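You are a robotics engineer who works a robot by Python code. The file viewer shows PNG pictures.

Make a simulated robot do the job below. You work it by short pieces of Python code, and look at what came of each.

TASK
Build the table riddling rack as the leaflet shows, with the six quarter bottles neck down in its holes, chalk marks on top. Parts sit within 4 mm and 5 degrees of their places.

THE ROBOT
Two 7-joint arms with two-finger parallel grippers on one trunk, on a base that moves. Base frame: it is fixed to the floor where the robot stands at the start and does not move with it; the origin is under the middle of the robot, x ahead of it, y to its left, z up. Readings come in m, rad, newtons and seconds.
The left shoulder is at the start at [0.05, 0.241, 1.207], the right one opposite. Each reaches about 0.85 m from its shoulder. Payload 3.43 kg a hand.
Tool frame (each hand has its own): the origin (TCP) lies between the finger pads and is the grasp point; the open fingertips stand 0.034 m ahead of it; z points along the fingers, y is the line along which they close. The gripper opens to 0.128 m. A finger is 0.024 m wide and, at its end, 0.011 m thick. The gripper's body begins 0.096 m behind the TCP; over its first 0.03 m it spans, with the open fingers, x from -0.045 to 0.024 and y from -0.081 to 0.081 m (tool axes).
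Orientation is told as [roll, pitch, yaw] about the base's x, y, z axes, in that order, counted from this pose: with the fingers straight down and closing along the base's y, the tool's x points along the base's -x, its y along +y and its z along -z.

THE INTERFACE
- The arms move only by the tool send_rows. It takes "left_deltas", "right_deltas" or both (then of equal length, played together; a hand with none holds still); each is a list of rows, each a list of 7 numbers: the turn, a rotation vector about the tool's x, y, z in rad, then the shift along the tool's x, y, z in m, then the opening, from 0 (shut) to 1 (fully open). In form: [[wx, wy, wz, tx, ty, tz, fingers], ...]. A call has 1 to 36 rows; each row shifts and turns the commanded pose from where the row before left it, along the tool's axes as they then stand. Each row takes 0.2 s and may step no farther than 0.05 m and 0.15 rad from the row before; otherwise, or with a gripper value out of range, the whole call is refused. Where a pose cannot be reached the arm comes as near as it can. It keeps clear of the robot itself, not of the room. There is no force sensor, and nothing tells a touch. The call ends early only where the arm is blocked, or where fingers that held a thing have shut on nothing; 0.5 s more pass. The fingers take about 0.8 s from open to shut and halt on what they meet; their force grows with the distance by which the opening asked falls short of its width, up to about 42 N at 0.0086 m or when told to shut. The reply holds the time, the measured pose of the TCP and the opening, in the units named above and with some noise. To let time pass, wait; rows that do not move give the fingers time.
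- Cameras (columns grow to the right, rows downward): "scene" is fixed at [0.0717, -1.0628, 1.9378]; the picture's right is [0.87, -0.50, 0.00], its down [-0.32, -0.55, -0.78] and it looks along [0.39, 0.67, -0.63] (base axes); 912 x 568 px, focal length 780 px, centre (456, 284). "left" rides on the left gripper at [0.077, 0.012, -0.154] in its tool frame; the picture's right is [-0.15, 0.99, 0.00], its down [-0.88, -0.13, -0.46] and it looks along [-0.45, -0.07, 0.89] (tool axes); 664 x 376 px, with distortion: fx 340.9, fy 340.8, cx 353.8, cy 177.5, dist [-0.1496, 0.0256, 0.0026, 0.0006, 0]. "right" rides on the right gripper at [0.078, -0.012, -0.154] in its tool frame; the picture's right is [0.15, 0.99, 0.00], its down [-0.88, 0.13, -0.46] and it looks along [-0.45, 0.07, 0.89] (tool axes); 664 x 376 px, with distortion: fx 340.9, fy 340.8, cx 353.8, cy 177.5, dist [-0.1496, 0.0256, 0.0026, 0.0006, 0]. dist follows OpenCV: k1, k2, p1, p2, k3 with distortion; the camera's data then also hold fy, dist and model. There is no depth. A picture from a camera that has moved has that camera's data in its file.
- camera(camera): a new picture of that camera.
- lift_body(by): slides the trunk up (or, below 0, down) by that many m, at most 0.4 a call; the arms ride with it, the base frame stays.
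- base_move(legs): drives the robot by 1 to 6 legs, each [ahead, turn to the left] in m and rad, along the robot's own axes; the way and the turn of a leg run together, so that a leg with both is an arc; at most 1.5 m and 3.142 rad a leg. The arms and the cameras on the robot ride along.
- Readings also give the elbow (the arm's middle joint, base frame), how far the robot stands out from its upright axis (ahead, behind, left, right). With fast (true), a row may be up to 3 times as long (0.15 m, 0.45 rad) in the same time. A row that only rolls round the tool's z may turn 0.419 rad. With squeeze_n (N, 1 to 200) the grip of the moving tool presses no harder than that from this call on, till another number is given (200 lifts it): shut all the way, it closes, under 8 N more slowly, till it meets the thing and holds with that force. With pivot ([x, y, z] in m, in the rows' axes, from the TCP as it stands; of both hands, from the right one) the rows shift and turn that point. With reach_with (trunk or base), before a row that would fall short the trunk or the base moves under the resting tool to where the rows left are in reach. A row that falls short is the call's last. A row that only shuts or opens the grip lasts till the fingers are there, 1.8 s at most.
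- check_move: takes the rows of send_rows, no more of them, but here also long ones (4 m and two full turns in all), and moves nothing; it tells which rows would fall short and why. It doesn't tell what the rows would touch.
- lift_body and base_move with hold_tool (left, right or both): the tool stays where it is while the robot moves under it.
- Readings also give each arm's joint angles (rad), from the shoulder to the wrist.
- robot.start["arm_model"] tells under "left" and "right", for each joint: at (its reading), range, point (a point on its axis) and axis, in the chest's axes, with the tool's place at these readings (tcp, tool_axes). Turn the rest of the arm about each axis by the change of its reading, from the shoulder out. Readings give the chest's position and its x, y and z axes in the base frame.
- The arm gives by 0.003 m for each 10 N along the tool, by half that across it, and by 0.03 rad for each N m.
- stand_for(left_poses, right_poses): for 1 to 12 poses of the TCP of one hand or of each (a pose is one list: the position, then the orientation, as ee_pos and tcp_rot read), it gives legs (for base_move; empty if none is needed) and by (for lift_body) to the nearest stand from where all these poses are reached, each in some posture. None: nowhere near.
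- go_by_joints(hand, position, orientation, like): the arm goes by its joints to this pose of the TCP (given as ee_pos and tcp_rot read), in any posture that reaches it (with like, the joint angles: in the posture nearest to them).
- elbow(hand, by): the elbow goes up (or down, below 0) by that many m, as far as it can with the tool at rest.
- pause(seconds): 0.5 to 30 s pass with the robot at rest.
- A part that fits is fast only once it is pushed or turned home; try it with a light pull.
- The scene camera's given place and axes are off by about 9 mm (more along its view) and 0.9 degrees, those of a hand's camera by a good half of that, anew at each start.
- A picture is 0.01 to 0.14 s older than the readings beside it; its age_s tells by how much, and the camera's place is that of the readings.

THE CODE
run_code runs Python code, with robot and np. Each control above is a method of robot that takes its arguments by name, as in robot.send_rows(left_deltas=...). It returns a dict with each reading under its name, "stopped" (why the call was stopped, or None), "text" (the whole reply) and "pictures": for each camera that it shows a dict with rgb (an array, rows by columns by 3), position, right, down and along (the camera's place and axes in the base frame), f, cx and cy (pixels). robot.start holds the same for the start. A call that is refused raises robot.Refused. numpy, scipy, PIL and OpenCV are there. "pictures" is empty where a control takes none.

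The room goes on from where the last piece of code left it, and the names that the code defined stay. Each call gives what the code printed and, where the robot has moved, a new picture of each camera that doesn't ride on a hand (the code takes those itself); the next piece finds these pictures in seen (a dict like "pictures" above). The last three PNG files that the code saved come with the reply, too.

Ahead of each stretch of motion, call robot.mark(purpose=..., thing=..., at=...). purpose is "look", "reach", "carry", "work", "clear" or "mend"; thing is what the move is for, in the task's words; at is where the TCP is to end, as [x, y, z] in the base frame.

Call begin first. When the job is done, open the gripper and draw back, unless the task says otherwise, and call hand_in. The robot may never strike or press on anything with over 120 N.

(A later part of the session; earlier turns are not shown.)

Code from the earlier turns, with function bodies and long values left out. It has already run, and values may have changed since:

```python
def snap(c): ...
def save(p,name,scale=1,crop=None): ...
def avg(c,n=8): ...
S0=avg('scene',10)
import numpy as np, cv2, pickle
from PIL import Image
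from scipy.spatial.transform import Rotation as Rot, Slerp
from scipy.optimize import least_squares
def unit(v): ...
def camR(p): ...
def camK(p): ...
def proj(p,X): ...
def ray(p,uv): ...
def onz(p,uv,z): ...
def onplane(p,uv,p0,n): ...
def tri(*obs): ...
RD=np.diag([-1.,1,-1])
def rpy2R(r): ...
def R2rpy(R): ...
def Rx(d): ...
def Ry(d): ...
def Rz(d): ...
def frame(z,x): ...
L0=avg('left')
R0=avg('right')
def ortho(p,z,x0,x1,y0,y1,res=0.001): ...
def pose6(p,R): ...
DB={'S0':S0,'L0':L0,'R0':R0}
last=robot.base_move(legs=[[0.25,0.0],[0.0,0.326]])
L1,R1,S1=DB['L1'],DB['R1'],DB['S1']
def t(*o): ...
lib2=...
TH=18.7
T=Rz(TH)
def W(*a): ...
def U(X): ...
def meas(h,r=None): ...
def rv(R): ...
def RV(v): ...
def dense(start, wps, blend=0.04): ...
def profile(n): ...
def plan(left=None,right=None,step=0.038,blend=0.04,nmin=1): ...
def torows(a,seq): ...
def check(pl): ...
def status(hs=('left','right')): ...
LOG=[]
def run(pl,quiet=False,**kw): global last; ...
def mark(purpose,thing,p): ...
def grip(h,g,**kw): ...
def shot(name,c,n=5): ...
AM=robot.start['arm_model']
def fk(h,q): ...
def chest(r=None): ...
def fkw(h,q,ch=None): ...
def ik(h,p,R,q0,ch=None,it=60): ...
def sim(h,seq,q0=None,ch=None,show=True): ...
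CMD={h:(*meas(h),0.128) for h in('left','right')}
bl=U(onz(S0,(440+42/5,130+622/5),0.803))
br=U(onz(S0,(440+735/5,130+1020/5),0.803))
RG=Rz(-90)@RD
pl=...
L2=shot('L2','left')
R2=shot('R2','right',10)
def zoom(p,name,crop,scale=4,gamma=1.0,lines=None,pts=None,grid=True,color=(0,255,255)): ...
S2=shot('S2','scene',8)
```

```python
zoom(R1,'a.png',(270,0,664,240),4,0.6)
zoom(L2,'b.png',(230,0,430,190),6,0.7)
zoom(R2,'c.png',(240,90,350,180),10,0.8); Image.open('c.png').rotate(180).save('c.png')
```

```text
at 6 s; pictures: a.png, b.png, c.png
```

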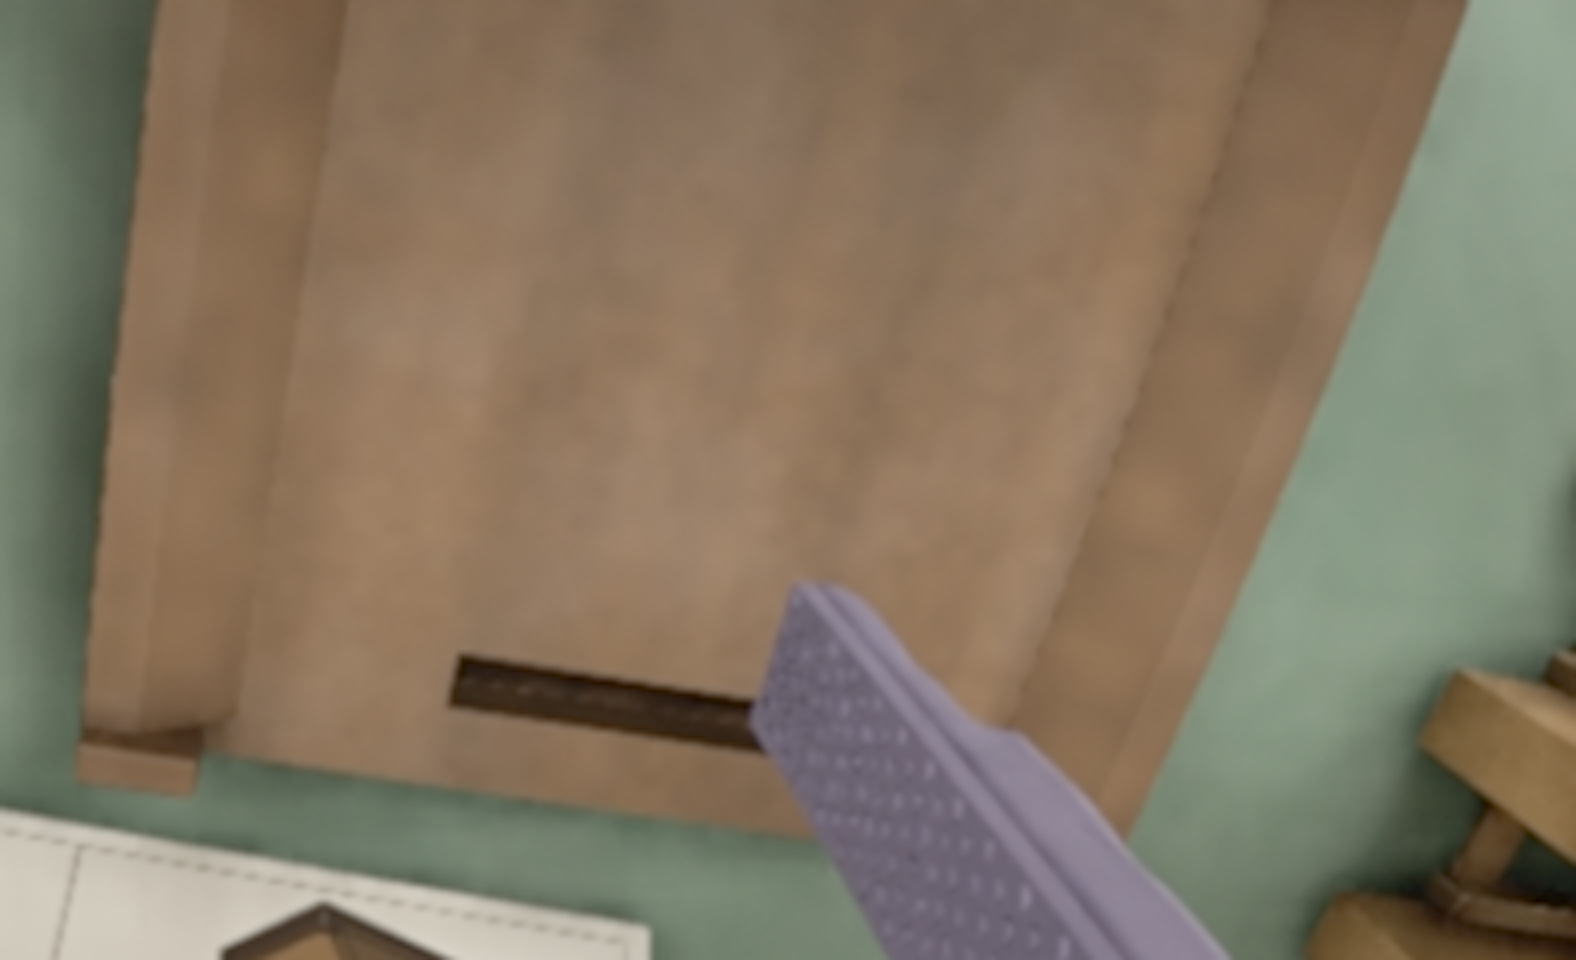

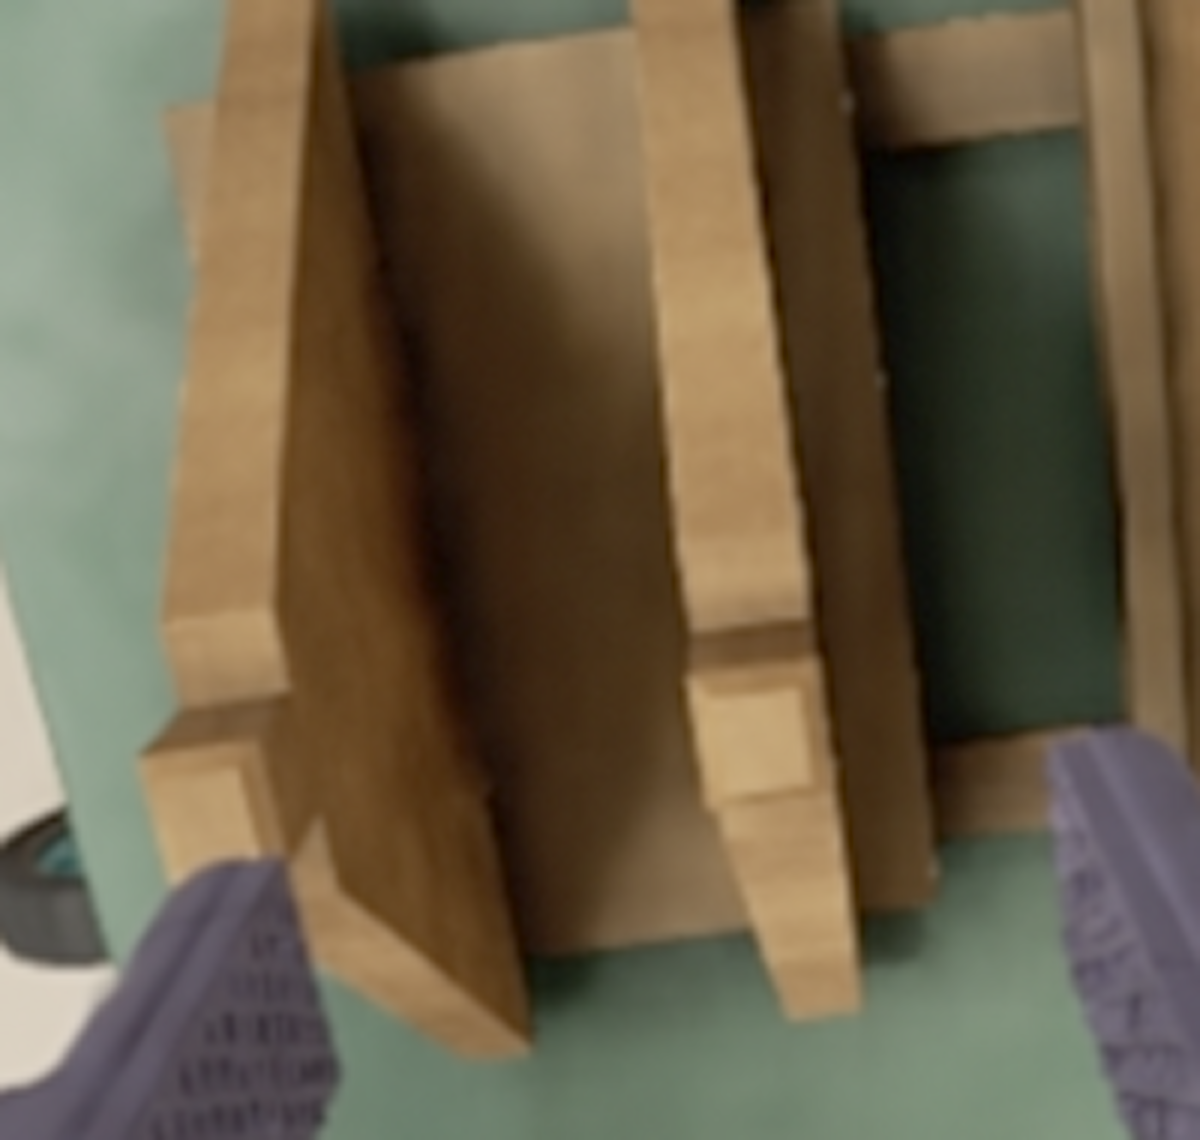

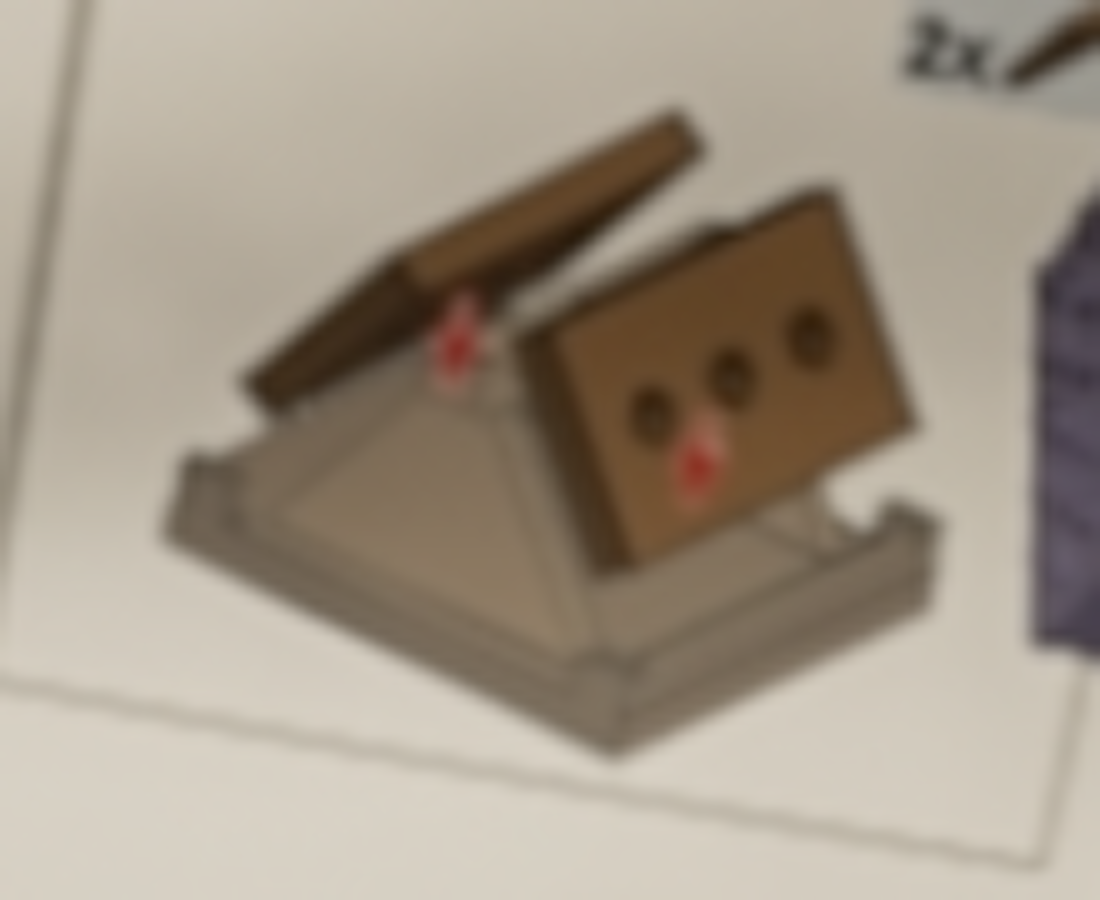

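```python
lib3=r'''
class D(dict):
    __getattr__=dict.__getitem__
PR={}  # name -> (prior, sigma)
PV=D()
def par(n,v,s=0.02):
    PR[n]=(v,s); PV[n]=v
PO=[];EO=[];XR=[]
def g6(P,n): return np.array([P[n+str(i)] for i in range(6)])
def cam(k,P=None):
    P=P or PV; p=DB[k]; d=g6(P,p['cam'])
    if '_R' not in p: p['_R']=T.T@camR(p)
    R=p['_R']; pos=U(p['position'])+R@d[:3]; R=R@RV(d[3:])
    if k+'_0' in P:
        e=g6(P,k+'_'); pos=pos+e[:3]; R=R@RV(e[3:])
    q={a:p[a] for a in ('rgb','f','cx','cy','fy','dist') if a in p}
    q.update(position=pos,right=R[:,0],down=R[:,1],along=R[:,2],R=R); return q
MNT={}
def mounts():
    for h in ('left','right'):
        A=[];B=[]
        for k,p in DB.items():
            if p['cam']==h:
                t,R=meas(h,p['read']); A.append((U(p['position'])-t)@R); B.append(R.T@T.T@camR(p))
        MNT[h]=(np.mean(A,0),Rot.from_matrix(np.array(B)).mean().as_matrix())
def tool(k):
    p=DB[k] if isinstance(k,str) else k
    a,B=MNT[p['cam']]; R=T.T@camR(p)@B.T; return U(p['position'])-R@a,R
def nrm(k,uv):
    K,Dd=camK(DB[k]); n=cv2.undistortPointsIter(np.array(uv,float).reshape(-1,1,2),K,Dd,None,None,(3,100,1e-9)).reshape(-1,2)
    return np.c_[n,np.ones(len(n))]
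def addp(k,f,uv,s=0.6,tag=''): PO.append((k,f,nrm(k,uv)[0],s,tag))
from scipy.ndimage import map_coordinates, gaussian_filter1d
def findedge(k,uv,nn,rad=2.0,minc=2.0):
    im=DB[k].setdefault('_f',DB[k]['rgb'].astype(np.float32)); out=[]
    ts=np.arange(-rad-1.5,rad+1.51,0.125)
    for q,n in zip(uv,nn):
        if not(3<q[0]<im.shape[1]-3 and 3<q[1]<im.shape[0]-3): continue
        tt=np.array([-n[1],n[0]]); pr=0
        for o in (-1.5,-.75,0,.75,1.5):
            xy=q+o*tt+ts[:,None]*n-0.5
            pr=pr+np.stack([map_coordinates(im[...,c],[xy[:,1],xy[:,0]],order=1,mode='nearest') for c in range(3)],1)/5
        g=np.linalg.norm(gaussian_filter1d(pr,5,axis=0,order=1,mode='nearest'),axis=1)*8
        m=np.abs(ts)<=rad; gi=np.where(m,g,0); i=np.argmax(gi)
        if g[i]<minc or g[i]<g[i-1] or g[i]<g[i+1]: continue
        out.append(q+n*ts[i])
    return np.array(out)
OCC={}
def occluded(k,uv):
    p=DB[k]
    if p['cam']=='scene': return np.zeros(len(uv),bool)
    if k not in OCC:
        a=cv2.GaussianBlur(p['rgb'].astype(np.float32),(0,0),1)
        m=((a[...,2]>a[...,1]*1.1+2)&(a[...,2]>a[...,0])).astype(np.uint8)
        m=cv2.morphologyEx(m,cv2.MORPH_OPEN,np.ones((3,3),np.uint8))
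        poly=[(0,376),(52,306),(300,298),(595,262),(595,243),(664,240),(664,376)] if p['cam']=='left' else [(0,376),(18,285),(68,230),(110,232),(115,241),(300,270),(470,286),(622,290),(664,340),(664,376)]
        cv2.fillPoly(m,[np.array(poly,np.int32)],1)
        OCC[k]=cv2.dilate(m,np.ones((11,11),np.uint8))
    i=np.clip(uv.astype(int),[0,0],[663,375]); return OCC[k][i[:,1],i[:,0]]>0
def edgepts(k,A,B,t0=0.1,t1=0.9,rad=2.0,minc=2.0,occ=True):
    c=cam(k); L=np.linalg.norm(proj(c,A+(B-A)*t0)-proj(c,A+(B-A)*t1)); n=int(np.clip(L/3,2,30))
    X=A+(B-A)*np.linspace(t0,t1,n)[:,None]; uv=proj(c,X); d=proj(c,X+(B-A)*1e-3)-uv; d/=np.linalg.norm(d,axis=1)[:,None]
    cc=(X-c['position'])@c['R']
    ok=(cc[:,2]>0)&(np.hypot(cc[:,0],cc[:,1])<1.6*cc[:,2])
    if occ: ok&=~occluded(k,uv)
    return findedge(k,uv[ok],np.c_[-d[:,1],d[:,0]][ok],rad,minc)
def adde(k,f,t0=0.1,t1=0.9,rad=2.0,s=0.3,tag='',minc=2.0,occ=True):
    A,B=f(PV); e=edgepts(k,A,B,t0,t1,rad,minc,occ)
    if len(e)>=2: EO.append((k,f,nrm(k,e),s*max(1,np.sqrt(len(e)/3)),tag,e))
def resid(P,po,eo,det=False):
    C={}; r=[]; dd=[]
    for k,f,n,s,tag in po:
        c=C.get(k) or C.setdefault(k,cam(k,P)); x=(f(P)-c['position'])@c['R']; e=(x[:2]/x[2]-n[:2])*c['f']; r.append(e/s); dd.append((k,tag,'p',e))
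    for k,f,n,s,tag,_ in eo:
        c=C.get(k) or C.setdefault(k,cam(k,P)); A,B=f(P); l=np.cross(A-c['position'],B-c['position'])@c['R']; e=n@l/np.hypot(l[0],l[1])*c['f']; r.append(e/s); dd.append((k,tag,'e',e))
    return dd if det else np.concatenate(r)
def solve(names=None,tags=None,show=True):
    names=names or list(PR)
    sel=lambda o: tags is None or any(o[4].startswith(t) for t in tags)
    po=[o for o in PO if sel(o)]; eo=[o for o in EO if sel(o)]
    m=np.array([PR[n][0] for n in names]); s=np.array([PR[n][1] for n in names])
    def F(x):
        P=D(PV); P.update(zip(names,m+x*s)); return np.r_[resid(P,po,eo),x]
    r=least_squares(F,(np.array([PV[n] for n in names])-m)/s,loss='soft_l1',f_scale=1.5,max_nfev=12,diff_step=None)
    PV.update(zip(names,m+r.x*s)); sd=np.sqrt(np.diag(np.linalg.inv(r.jac.T@r.jac)))*s
    if show:
        print('cost',round(r.cost,1),'n',len(r.fun)); print('; '.join('%s %.4f(%.1f)'%(n,PV[n],d*1e3) for n,d in zip(names,sd) if '_' not in n))
def report(th=0.5,tags=None):
    for k,tag,ty,e in resid(PV,PO,EO,True):
        if tags and not any(tag.startswith(t) for t in tags): continue
        if ty=='p' and np.linalg.norm(e)>2*th: print(k,tag,'pt',e.round(2))
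        if ty=='e' and np.sqrt(np.mean(e**2))>th: print(k,tag,'edge n',len(e),'mean %.2f sd %.2f'%(e.mean(),e.std()))
def drop(tag,k=None):
    PO[:]=[o for o in PO if not(o[4].startswith(tag) and k in(None,o[0]))]; EO[:]=[o for o in EO if not(o[4].startswith(tag) and k in(None,o[0]))]
def view(k,name,crop=None,scale=2,gamma=0.7,segs=(),pts=True):
    c=cam(k); crop=crop or (0,0,c['rgb'].shape[1],c['rgb'].shape[0]); ls=[]
    for sg in segs:
        sg=np.asarray(sg); X=sg[0]+(sg[1]-sg[0])*np.linspace(0,1,16)[:,None] if len(sg)==2 else sg
        cc=(X-c['position'])@c['R']; ok=(cc[:,2]>0)&(np.hypot(cc[:,0],cc[:,1])<1.7*cc[:,2])
        if ok.sum()>1: ls.append(proj(c,X[ok]))
    e=[o[5] for o in EO if o[0]==k]
    zoom(c,name,crop,scale,gamma,ls,np.concatenate(e) if e and pts else None)
'''
open('lib3.py','w').write(lib3); exec(lib3)
for k in DB:
    if k[0]!='S':
        t_,R_=meas(DB[k]['cam'],DB[k]['read']); print(k,DB[k]['position'],(U(DB[k]['position'])-t_)@R_)
mounts()
for c,s,a in(('left',.004,.008),('right',.004,.008),('scene',.012,.015)):
    for i in range(6): par(c+str(i),0,s if i<3 else a)
for n,v in dict(bu=.645,bv=-.048,byaw=0,zt=.80,zb=.835,bl=.158,bw=.173,su=.12,sw=.01,sl=.06,zp=.867,pv0=.125,pv1=.172,pu0=.14,pu1=.157).items(): par(n,v)
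def BP(P,u,v,z):
    c,s=np.cos(P.byaw),np.sin(P.byaw); return np.array([P.bu+c*u-s*v,P.bv+s*u+c*v,z])
slot=lambda a,b,c:(lambda P:BP(P,a*P.su+b*P.sw,c*P.sl,P.zb))
post=lambda a,b,i,j:(lambda P:BP(P,a*P['pu%d'%i],b*P['pv%d'%j],P.zp))
bot_=lambda a,b:(lambda P:BP(P,a*P.bl,b*P.bw,P.zt))
def pk(k,o,sc,lst,tag,s=0.6):
    for i,(f,uv) in enumerate(lst): addp(k,f,(o[0]+uv[0]/sc,o[1]+uv[1]/sc),s,tag+str(i))
pk('L1',(0,0),4,[(slot(-1,-1,-1),(490,152)),(slot(-1,1,-1),(508,216)),(slot(-1,-1,1),(879,60)),(slot(-1,1,1),(894,129)),(slot(1,-1,1),(1083,840)),(slot(1,1,1),(1096,886)),(post(1,1,1,0),(1323,990)),(post(1,1,1,1),(1434,978)),(post(-1,-1,1,1),(76,156)),(post(-1,-1,0,1),(90,203)),(post(-1,-1,1,0),(170,128)),(post(-1,-1,0,0),(186,175))],'base')
pk('L0',(180,90),4,[(slot(-1,-1,-1),(300,483)),(slot(-1,1,-1),(330,522)),(slot(-1,-1,1),(619,334)),(slot(-1,1,1),(647,379)),(post(-1,1,1,0),(811,186)),(post(-1,1,0,0),(830,226)),(post(-1,1,1,1),(929,131)),(post(-1,1,0,1),(947,171)),(bot_(-1,1),(908,68))],'base')
pk('R0',(350,100),4,[(slot(-1,-1,1),(802,238)),(slot(-1,1,1),(797,288)),(post(-1,1,1,0),(1082,161)),(post(-1,1,0,0),(1077,198)),(post(-1,1,1,1),(1177,149)),(post(-1,1,0,1),(1172,183)),(bot_(-1,1),(1064,85)),(bot_(-1,-1),(77,234)),(post(-1,-1,0,0),(220,330)),(post(-1,-1,0,1),(98,349))],'base')
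pk('R1',(270,0),4,[(slot(1,-1,-1),(458,653)),(slot(1,1,-1),(447,705)),(post(1,-1,1,0),(193,796)),(post(1,-1,1,1),(76,780)),(post(1,-1,0,0),(199,759)),(post(1,-1,0,1),(79,742))],'base')
pk('S0',(270,210),5,[(slot(1,-1,1),(700,260)),(slot(1,1,1),(728,241)),(slot(1,1,-1),(917,345)),(slot(1,-1,-1),(890,364)),(bot_(-1,1),(98,478)),(bot_(-1,-1),(652,848)),(bot_(1,-1),(1150,465)),(post(-1,1,1,1),(86,381)),(post(-1,1,0,1),(108,369)),(post(1,1,1,1),(600,73)),(post(1,1,0,1),(581,85)),(post(1,-1,1,1),(1145,364)),(slot(-1,-1,1),(308,513))],'base')
par('fx',0.011,0.001);par('fz',0.034,0.001);par('fy',0,0.0005)
def fing(k,sx,sy,w):
    def f(P):
        t,R=tool(k); return t+R@np.array([sx*P.fx,sy*(w/2+P.fy),P.fz])
    return f
pk('L1',(0,0),4,[(fing('L1',1,-1,.128),(917,598)),(fing('L1',-1,-1,.128),(965,742))],'fing',1)
pk('L0',(180,90),4,[(fing('L0',1,1,.128),(1109,106)),(fing('L0',-1,1,.128),(1113,262))],'fing',1)
pk('R0',(350,100),4,[(fing('R0',1,1,.128),(473,183)),(fing('R0',-1,1,.128),(432,320))],'fing',1)
pk('R0',(0,0),2,[(fing('R0',1,-1,.128),(494,229)),(fing('R0',-1,-1,.128),(494,305))],'fing',1.5)
solve(); report()
```

```text
L0 [0.3046 0.2307 1.2197] [ 0.0779  0.0116 -0.1558]
R0 [ 0.3554 -0.0913  1.2198] [ 0.077  -0.0101 -0.1535]
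L1 [0.4622 0.3172 1.2186] [ 0.0788  0.0118 -0.1554]
R1 [0.6176 0.0301 1.2186] [ 0.0774 -0.0105 -0.1535]
L2 [0.4374 0.6849 1.2807] [ 0.0784  0.0108 -0.1543]
R2 [ 0.7953 -0.0855  1.2008] [ 0.078  -0.0119 -0.1533]
cost 24.7 n 152
left0 0.0069(0.7); left1 -0.0008(0.8); left2 0.0115(2.2); left3 0.0005(3.0); left4 -0.0022(2.7); left5 0.0046(1.7); right0 -0.0021(0.8); right1 0.0016(1.1); right2 0.0051(2.3); right3 0.0012(4.3); right4 -0.0012(3.3); right5 0.0020(1.8); scene0 0.0001(7.8); scene1 -0.0022(7.3); scene2 0.0015(4.8); scene3 0.0065(4.1); scene4 0.0051(4.3); scene5 0.0066(2.7); bu 0.6557(1.2); bv -0.0441(0.7); byaw -0.0120(1.7); zt 0.8021(2.7); zb 0.8299(2.5); bl 0.1594(0.6); bw 0.1741(0.6); su 0.1219(0.3); sw 0.0091(0.2); sl 0.0606(0.2); zp 0.8604(2.4); pv0 0.1361(0.4); pv1 0.1716(0.4); pu0 0.1467(0.4); pu1 0.1593(0.4); fx 0.0117(0.3); fz 0.0331(1.2); fy 0.0006(0.6)
L1 base9 pt [ 1.04 -0.15]
L0 fing0 pt [-1.03 -0.06]
L0 fing1 pt [-1.01 -0.23]
R0 fing0 pt [-1.12  0.36]
R0 fing1 pt [-1.57  0.31]
at 6 s; pictures: none, as the robot has not moved
```

```python
zoom(L0,'a.png',(520,0,664,250),5,0.7)
zoom(L2,'b.png',(400,0,620,240),5,0.7)
zoom(S2,'c.png',(260,115,380,235),9,0.7)
```

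```text
at 6 s; pictures: a.png, b.png, c.png
```

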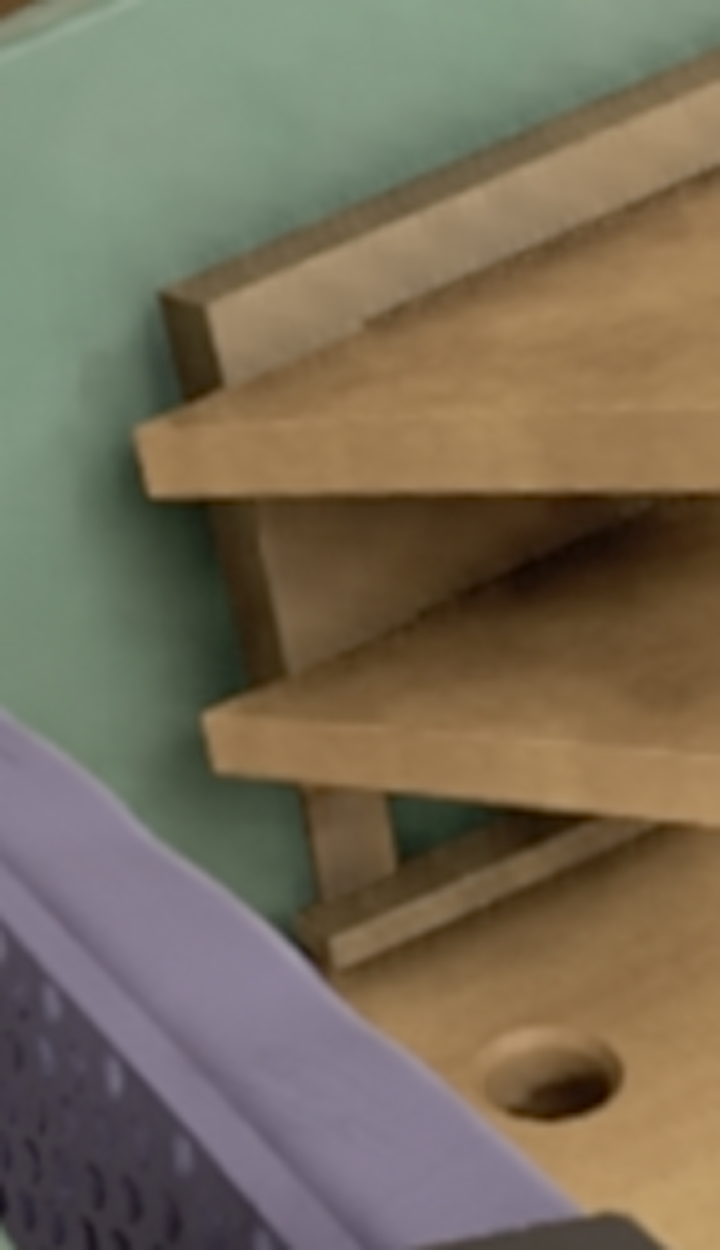

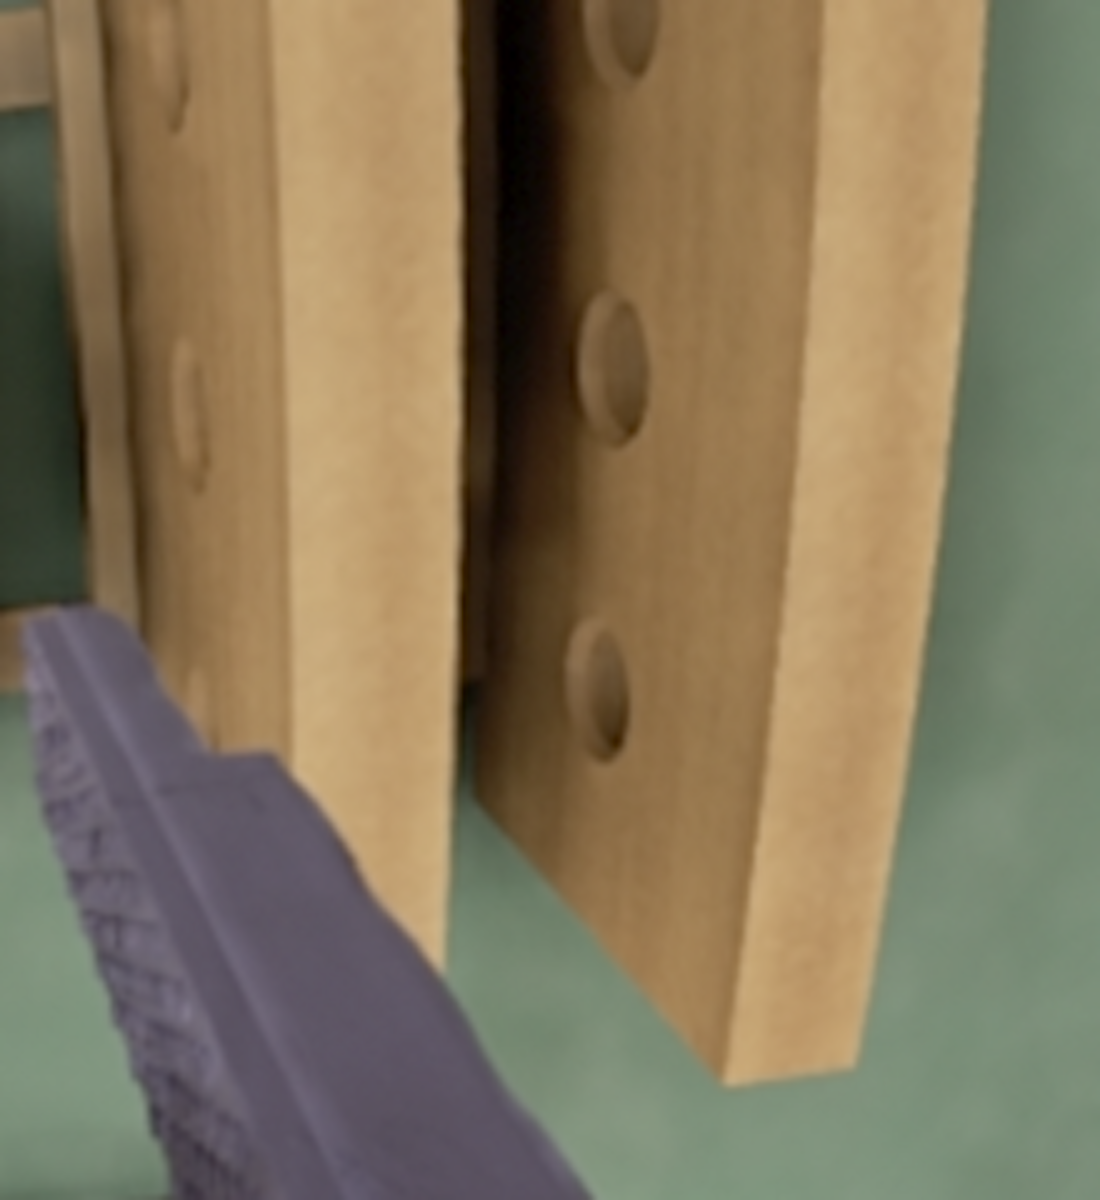

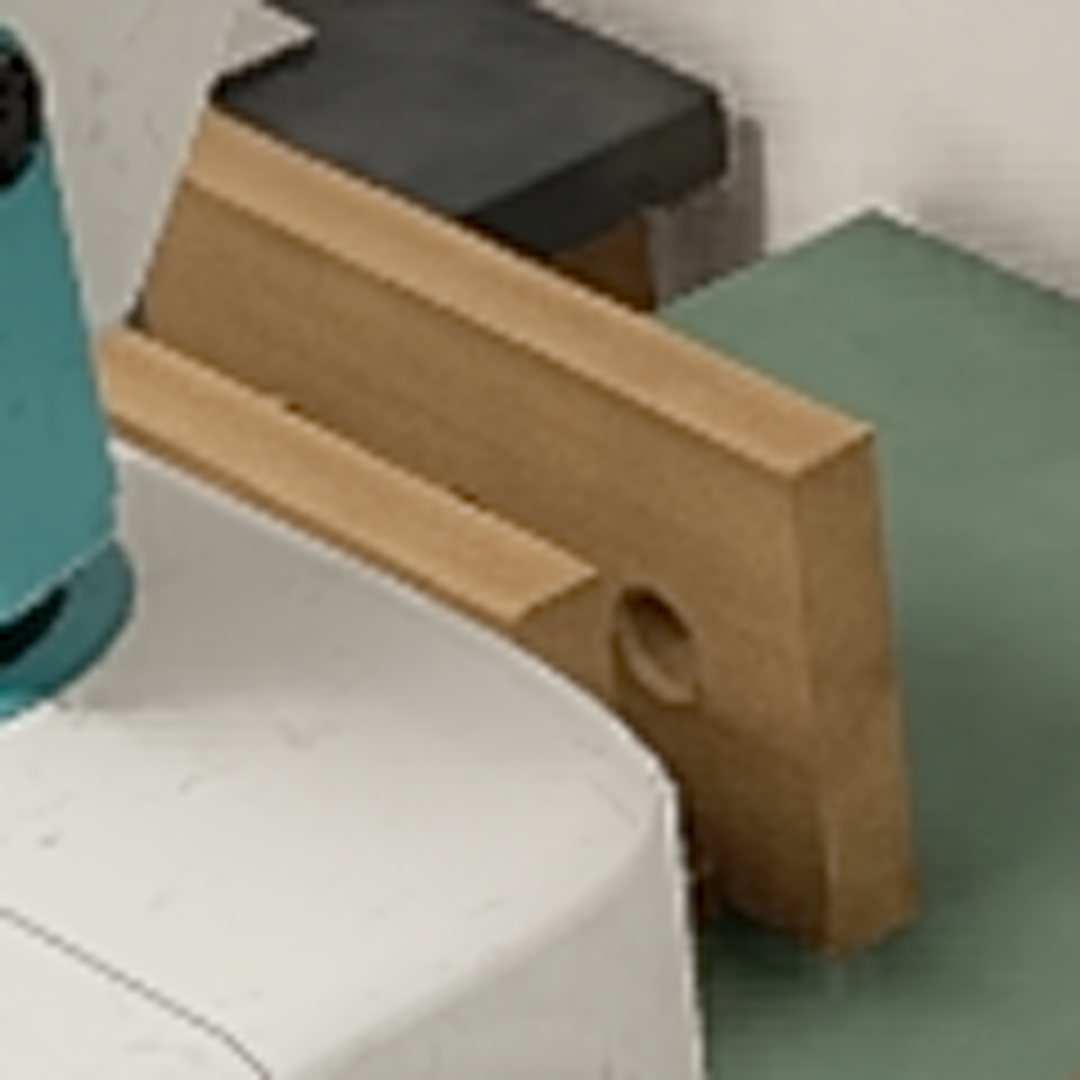

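```python
def body(n,p,r=(0,0,0),sp=0.02,sr=(0.02,0.02,0.05)):
    sp=np.ones(3)*sp; sr=np.ones(3)*sr
    for i in range(3): par(n+'uvz'[i],p[i],sp[i]); par(n+'abc'[i],r[i],sr[i])
def bpose(n,P=None,R0=None):
    P=P or PV; R=RV([P[n+'a'],P[n+'b'],P[n+'c']])
    return np.array([P[n+'u'],P[n+'v'],P[n+'z']]),(R@BR0[n] if n in BR0 else R)
BR0={}
def on(n,P,x):
    t,R=bpose(n,P); return t+R@np.array(x)
body('G1',(.548,.42,.83),sr=(.002,.03,.05));body('G2',(.628,.42,.83),sr=(.002,.03,.05))
body('B1',(.725,.40,.81),sr=(.002,.004,.05));body('B2',(.81,.40,.81),sr=(.002,.004,.05))
for n,v in dict(gt=.008,gw=.125,gh=.15,gs=.025,tv=.011,th=.022,tc=.002,dt=.015,dl=.144,dh=.16,hz=.08,hp=.07,hr=.018).items(): par(n,v)
par('tc',.002,.001)
gb=lambda n,a,b:(lambda P:on(n,P,(a*P.gt,b*P.gw,0)))
gsh=lambda n,a,b:(lambda P:on(n,P,(a*P.gt,b*P.gs,P.gh)))
gtb=lambda n,a,b:(lambda P:on(n,P,(a*P.gt,b*P.tv,P.gh)))
gtt=lambda n,a,b:(lambda P:on(n,P,(a*P.gt,b*P.tv,P.gh+P.th-P.tc)))
gtc=lambda n,a,b:(lambda P:on(n,P,(a*(P.gt-P.tc),b*(P.tv-P.tc),P.gh+P.th)))
bd=lambda n,a,b,c:(lambda P:on(n,P,(a*P.dt,b*P.dl,c*P.dh)))
hole=lambda n,i,a=-1:(lambda P:on(n,P,(a*P.dt,i*P.hp,P.hz)))
pk('L0',(520,0),5,[(gb('G1',-1,-1),(132,432)),(gb('G1',1,-1),(148,498)),(gb('G2',-1,-1),(200,714)),(gb('G2',1,-1),(214,774))],'gab')
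pk('L1',(430,0),4,[(gb('G1',1,-1),(199,36)),(gb('G2',-1,-1),(200,263)),(gb('G2',1,-1),(201,328)),(gsh('G2',-1,-1),(918,350)),(gsh('G2',1,-1),(903,434))],'gab')
pk('L2',(230,0),6,[(gb('G1',1,-1),(533,1052)),(gb('G1',-1,-1),(462,1060)),(gb('G2',-1,-1),(790,1021)),(gb('G2',1,-1),(862,1013)),(gsh('G1',-1,1),(160,622)),(gsh('G1',1,1),(275,605)),(gtb('G1',1,1),(290,693)),(gtt('G1',-1,1),(140,755)),(gtt('G1',1,1),(262,738)),(gtb('G2',-1,1),(690,634)),(gtb('G2',1,1),(808,619)),(gtt('G2',-1,1),(686,673)),(gtt('G2',1,1),(820,656)),(gtc('G2',1,1),(803,686)),(gtc('G2',1,-1),(813,784))],'gab')
pk('S0',(150,100),5,[(gb('G1',-1,1),(240,612)),(gb('G1',-1,-1),(541,812)),(gb('G1',1,-1),(572,795)),(gtt('G1',-1,1),(305,403)),(gtt('G1',1,-1),(362,401))],'gab')
pk('L2',(400,0),5,[(bd('B2',-1,-1,1),(724,1088)),(bd('B2',1,-1,1),(857,1067)),(bd('B2',-1,-1,0),(474,797)),(hole('B2',0),(614,368)),(hole('B2',-1),(597,690))],'brd')
pk('S2',(260,115),9,[(bd('B2',-1,-1,1),(792,478)),(bd('B2',1,-1,1),(876,428)),(bd('B2',-1,-1,0),(836,962)),(bd('B2',1,-1,0),(918,918)),(bd('B1',1,-1,1),(600,572)),(bd('B1',-1,-1,1),(512,625))],'brd')
pk('S0',(150,100),5,[(bd('B2',-1,1,1),(616,158)),(bd('B2',1,1,1),(665,133))],'brd')
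pk('L1',(430,0),4,[(bd('B2',-1,-1,0),(115,848)),(bd('B1',1,-1,1),(300,966)),(hole('B1',0),(686,634))],'brd',1)
pk('L0',(520,0),5,[(hole('B1',-1),(550,1073))],'brd',1)
pk('R1',(270,0),4,[(bd('B1',-1,-1,0),(1460,668)),(bd('B1',1,-1,0),(1419,737)),(bd('B2',-1,-1,0),(1340,895))],'brd',1)
pk('L2',(230,0),6,[(fing('L2',1,-1,.07),(283,858)),(fing('L2',-1,-1,.07),(340,1075)),(fing('L2',1,1,.07),(1047,737)),(fing('L2',-1,1,.07),(1057,955))],'fing',1)
solve(); report()
```

```text
cost 74.6 n 295
left0 0.0068(0.4); left1 -0.0006(0.7); left2 0.0111(1.7); left3 0.0013(2.2); left4 -0.0022(1.5); left5 0.0052(1.3); right0 -0.0020(0.7); right1 0.0017(1.0); right2 0.0049(1.8); right3 0.0016(3.4); right4 -0.0002(2.5); right5 0.0015(1.7); scene0 0.0002(6.1); scene1 -0.0023(5.9); scene2 0.0019(4.0); scene3 0.0069(3.3); scene4 0.0047(3.3); scene5 0.0057(1.9); bu 0.6551(0.8); bv -0.0437(0.5); byaw -0.0118(1.5); zt 0.8031(2.1); zb 0.8307(1.9); bl 0.1593(0.6); bw 0.1739(0.5); su 0.1218(0.3); sw 0.0091(0.2); sl 0.0605(0.2); zp 0.8612(1.9); pv0 0.1359(0.4); pv1 0.1714(0.4); pu0 0.1466(0.3); pu1 0.1592(0.3); fx 0.0117(0.2); fz 0.0332(1.2); fy 0.0006(0.4); G1u 0.5491(1.0); G1a 0.0000(1.8); G1v 0.4160(0.7); G1b 0.0013(6.9); G1z 0.8269(1.8); G1c -0.0086(7.4); G2u 0.6284(1.5); G2a 0.0000(1.8); G2v 0.4152(0.6); G2b 0.0008(9.9); G2z 0.8264(1.8); G2c -0.0029(12.3); B1u 0.7341(2.3); B1a -0.0000(2.0); B1v 0.4077(2.4); B1b -0.0000(3.8); B1z 0.8088(2.8); B1c 0.0067(13.2); B2u 0.8363(0.9); B2a 0.0000(1.9); B2v 0.4109(1.1); B2b 0.0001(3.4); B2z 0.8059(2.1); B2c 0.0088(5.8); gt 0.0090(0.1); gw 0.1249(0.5); gh 0.1435(1.1); gs 0.0237(0.5); tv 0.0098(0.3); th 0.0253(1.2); tc 0.0020(0.4); dt 0.0160(0.4); dl 0.1423(1.1); dh 0.1592(1.1); hz 0.0830(1.7); hp 0.0748(1.4); hr 0.0180(20.0)
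L0 fing0 pt [-1.13  0.05]
L0 fing1 pt [-1.07 -0.29]
R0 fing0 pt [-1.54  0.48]
R0 fing1 pt [-2.01  0.32]
L1 gab0 pt [ 0.5  -1.55]
L2 gab12 pt [-1.09  0.59]
L2 gab13 pt [-0.29 -1.08]
S0 gab1 pt [ 0.35 -0.95]
L2 brd3 pt [-0.28  3.99]
L2 brd4 pt [ 1.22 -0.28]
S0 brd1 pt [-0.41  1.27]
L1 brd0 pt [-0.32 -1.19]
L1 brd1 pt [-2.67  0.92]
L1 brd2 pt [-1.21 -1.1 ]
L0 brd0 pt [0.31 1.24]
R1 brd0 pt [ 0.54 -2.6 ]
R1 brd1 pt [ 1.62 -0.66]
R1 brd2 pt [ 0.85 -2.21]
L2 fing2 pt [-0.71  0.74]
L2 fing3 pt [1.28 2.77]
at 6 s; pictures: none, as the robot has not moved
```

```python
def E(f,g): return lambda P:(f(P),g(P))
def rect(fn): return [E(fn(-1,-1),fn(-1,1)),E(fn(-1,1),fn(1,1)),E(fn(1,1),fn(1,-1)),E(fn(1,-1),fn(-1,-1))]
slotE=lambda a:rect(lambda b,c:slot(a,b,c))
postE=lambda a,b:rect(lambda i,j:post(a,b,(i+1)//2,(j+1)//2))
par('cv0',.126);par('cv1',.156);par('cz',.85)
cleat=lambda b,i:(lambda P:tuple(BP(P,a*P.pu0,b*[P.cv0,P.cv1,P.pv1][i],[P.zb,P.cz,P.cz][i]) for a in(-1,1)))
topE=lambda a:(lambda P:tuple(BP(P,a*P.bl,b*0.12,P.zb) for b in(-1,1)))
gslope=lambda n,a,b:E(gb(n,a,b),gsh(n,a,b))
PO[:]=[o for o in PO if not((o[0],o[4]) in[('L2','brd3'),('L2','fing3')])]
def edges0():
    drop('e.')
    for k,aa in [('L0',[-1]),('L1',[-1,1]),('R0',[-1]),('R1',[1]),('S0',[1])]:
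        for a in aa:
            for i,e in enumerate(slotE(a)): adde(k,e,*((.08,.92) if i%2==0 else (.35,.65)),tag='e.slot%d.%d'%(a,i))
    for k,a in [('L1',1),('L1',-1),('R1',1),('S0',1)]: adde(k,topE(a),tag='e.top%d'%a)
    for k,b in [('L0',-1),('L1',-1),('R0',1),('R1',1)]: adde(k,cleat(b,2),rad=3,tag='e.cl2%d'%b)
    for k in ['L0','L1','R0','R1']:
        for b in(-1,1):
            adde(k,cleat(b,0),rad=3,minc=1,s=.5,tag='e.cl0%d'%b); adde(k,cleat(b,1),rad=3,minc=1,s=.5,tag='e.cl1%d'%b)
    for k,n,a,b,t0,t1 in [('L0','G1',1,-1,.05,.9),('L0','G1',-1,-1,.1,.9),('L0','G2',1,-1,.05,.9),('L0','G2',-1,-1,.1,.9),('L1','G1',1,-1,.05,.9),('L1','G2',1,-1,.05,.9),('L1','G2',-1,-1,.2,.9),('L2','G1',1,1,.1,.95),('L2','G1',-1,1,.1,.95),('L2','G2',1,1,.1,.95),('L2','G2',-1,1,.1,.95),('L2','G2',1,-1,.1,.8),('L2','G2',-1,-1,.1,.8),('L2','G1',1,-1,.1,.9),('S0','G1',-1,1,.1,.9)]:
        adde(k,gslope(n,a,b),t0,t1,tag='e.%s.%d.%d'%(n,a,b))
    for n in('B1','B2'):
        for a in(-1,1):
            adde('L2',E(bd(n,a,-1,1),bd(n,a,1,1)),.05,.95,rad=4,tag='e.%stop%d'%(n,a)); adde('S2',E(bd(n,a,-1,1),bd(n,a,1,1)),.05,.5,tag='e.%stop%d'%(n,a))
    for a in(-1,1): adde('L1',E(bd('B1',a,-1,1),bd('B1',a,1,1)),.3,.95,rad=4,tag='e.B1top%d'%a)
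    adde('L2',E(bd('B2',-1,-1,0),bd('B2',-1,-1,1)),tag='e.B2s');adde('L2',E(bd('B2',-1,-1,1),bd('B2',1,-1,1)),.2,.8,tag='e.B2e')
    adde('L1',E(bd('B2',1,-1,0),bd('B2',1,-1,1)),tag='e.B2s');adde('L1',E(bd('B1',1,-1,0),bd('B1',1,-1,1)),.2,.7,rad=3,tag='e.B1s',occ=False);adde('S2',E(bd('B2',1,-1,0),bd('B2',1,-1,1)),tag='e.B2s')
    for a in(-1,1): adde('R1',E(bd('B1',a,-1,0),bd('B1',a,-1,1)),rad=3,tag='e.B1s%d'%a)
    adde('R1',E(bd('B2',1,-1,0),bd('B2',1,-1,1)),rad=3,tag='e.B2s')
for n in('B1','B2'): PR[n+'a']=(0,.02)
for n in('G1','G2'): PR[n+'a']=(0,.002);PR[n+'b']=(0,.01)
for n in('B1','B2'): PR[n+'a']=(0,.002);PR[n+'b']=(0,.02)
edges0(); solve(show=False); edges0(); solve(); report()
def gablesegs(n,P=None):
    P=P or PV; s=[]
    for a in(-1,1):
        pl=[gb(n,a,-1),gsh(n,a,-1),gtb(n,a,-1),gtt(n,a,-1),gtt(n,a,1),gtb(n,a,1),gsh(n,a,1),gb(n,a,1),gb(n,a,-1)]
        s+=[(p(P),q(P)) for p,q in zip(pl[:-1],pl[1:])]
    return s+[(f(n,-1,b)(P),f(n,1,b)(P)) for f in(gb,gsh,gtb,gtt) for b in(-1,1)]
def circ(c,n,r):
    F=frame(n,[1,.1,.3]); a=np.linspace(0,2*np.pi,40); return c+r*(np.cos(a)[:,None]*F[:,0]+np.sin(a)[:,None]*F[:,1])
def boardsegs(n,sides=(-1,)):
    s=[e(PV) for c in(0,1) for e in rect(lambda a,b:bd(n,a,b,c))]+[(bd(n,a,b,0)(PV),bd(n,a,b,1)(PV)) for a in(-1,1) for b in(-1,1)]
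    return s+[circ(hole(n,i,a)(PV),bpose(n)[1][:,0],PV.hr) for i in(-1,0,1) for a in sides]
def basesegs():
    return [e(PV) for a in(-1,1) for e in slotE(a)+postE(a,1)+postE(a,-1)+[topE(a)]+[cleat(a,i) for i in range(3)]]
sg=basesegs()+gablesegs('G1')+gablesegs('G2')+boardsegs('B1')+boardsegs('B2')
view('L1','a.png',segs=sg,scale=2.4);view('L2','b.png',(200,0,640,260),3.5,segs=sg);view('R1','c.png',segs=sg,scale=2.4)
```

```text
cost 207.3 n 1617
left0 0.0072(0.3); left1 0.0003(0.6); left2 0.0106(1.2); left3 0.0073(0.9); left4 -0.0032(1.0); left5 0.0077(0.6); right0 -0.0005(0.7); right1 0.0044(0.7); right2 0.0041(1.5); right3 0.0149(1.5); right4 -0.0012(1.8); right5 0.0049(0.9); scene0 -0.0056(4.1); scene1 -0.0056(4.9); scene2 0.0005(3.1); scene3 0.0044(2.7); scene4 0.0071(2.2); scene5 0.0117(1.2); bu 0.6527(0.3); bv -0.0434(0.3); byaw -0.0154(0.8); zt 0.8040(1.5); zb 0.8312(1.3); bl 0.1593(0.2); bw 0.1739(0.5); su 0.1215(0.1); sw 0.0093(0.1); sl 0.0605(0.1); zp 0.8620(1.3); pv0 0.1357(0.3); pv1 0.1712(0.3); pu0 0.1462(0.3); pu1 0.1586(0.3); fx 0.0117(0.2); fz 0.0335(1.0); fy 0.0010(0.3); G1u 0.5488(0.3); G1a 0.0003(1.7); G1v 0.4172(0.4); G1b 0.0060(2.1); G1z 0.8257(1.3); G1c -0.0086(1.9); G2u 0.6287(0.2); G2a -0.0012(1.9); G2v 0.4160(0.4); G2b 0.0017(1.8); G2z 0.8250(1.4); G2c -0.0106(1.4); B1u 0.7408(0.5); B1a 0.0014(2.1); B1v 0.4151(0.8); B1b -0.0061(3.3); B1z 0.8040(1.5); B1c -0.0112(2.1); B2u 0.8396(0.4); B2a 0.0023(2.2); B2v 0.4134(0.8); B2b 0.0009(3.0); B2z 0.8046(1.5); B2c -0.0099(2.2); gt 0.0091(0.1); gw 0.1246(0.4); gh 0.1450(0.6); gs 0.0237(0.3); tv 0.0100(0.3); th 0.0266(0.9); tc 0.0026(0.3); dt 0.0163(0.1); dl 0.1445(0.8); dh 0.1594(0.9); hz 0.0803(1.2); hp 0.0782(1.0); hr 0.0180(20.0); cv0 0.1248(0.2); cv1 0.1544(0.2); cz 0.8518(1.4)
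L1 base9 pt [ 0.99 -0.45]
R0 base3 pt [-1.17  0.5 ]
R0 base5 pt [-0.87  0.53]
L0 fing0 pt [-1.33 -0.13]
L0 fing1 pt [-1.08 -0.4 ]
R0 fing0 pt [-2.24 -0.88]
R0 fing1 pt [-2.33  0.06]
R0 fing0 pt [-3.84  0.43]
R0 fing1 pt [-4.2   0.34]
L1 gab4 pt [-0.38  1.02]
S0 gab0 pt [-0.98  1.01]
R1 brd0 pt [-1.67  0.4 ]
R1 brd1 pt [-0.51  2.46]
R1 e.cl21 edge n 30 mean 0.43 sd 0.32
L0 e.cl1-1 edge n 8 mean -0.21 sd 1.15
L0 e.cl01 edge n 20 mean -0.21 sd 1.56
L0 e.cl11 edge n 24 mean -0.25 sd 0.46
L1 e.cl1-1 edge n 20 mean 0.05 sd 1.08
R0 e.cl01 edge n 16 mean 0.67 sd 1.44
R1 e.cl0-1 edge n 23 mean 0.47 sd 0.27
R1 e.cl01 edge n 28 mean 0.59 sd 0.31
R1 e.cl11 edge n 29 mean 0.36 sd 0.41
L0 e.G1.-1.-1 edge n 22 mean 0.09 sd 1.14
S2 e.B1top-1 edge n 13 mean -1.58 sd 0.10
at 6 s; pictures: a.png, b.png, c.png
```

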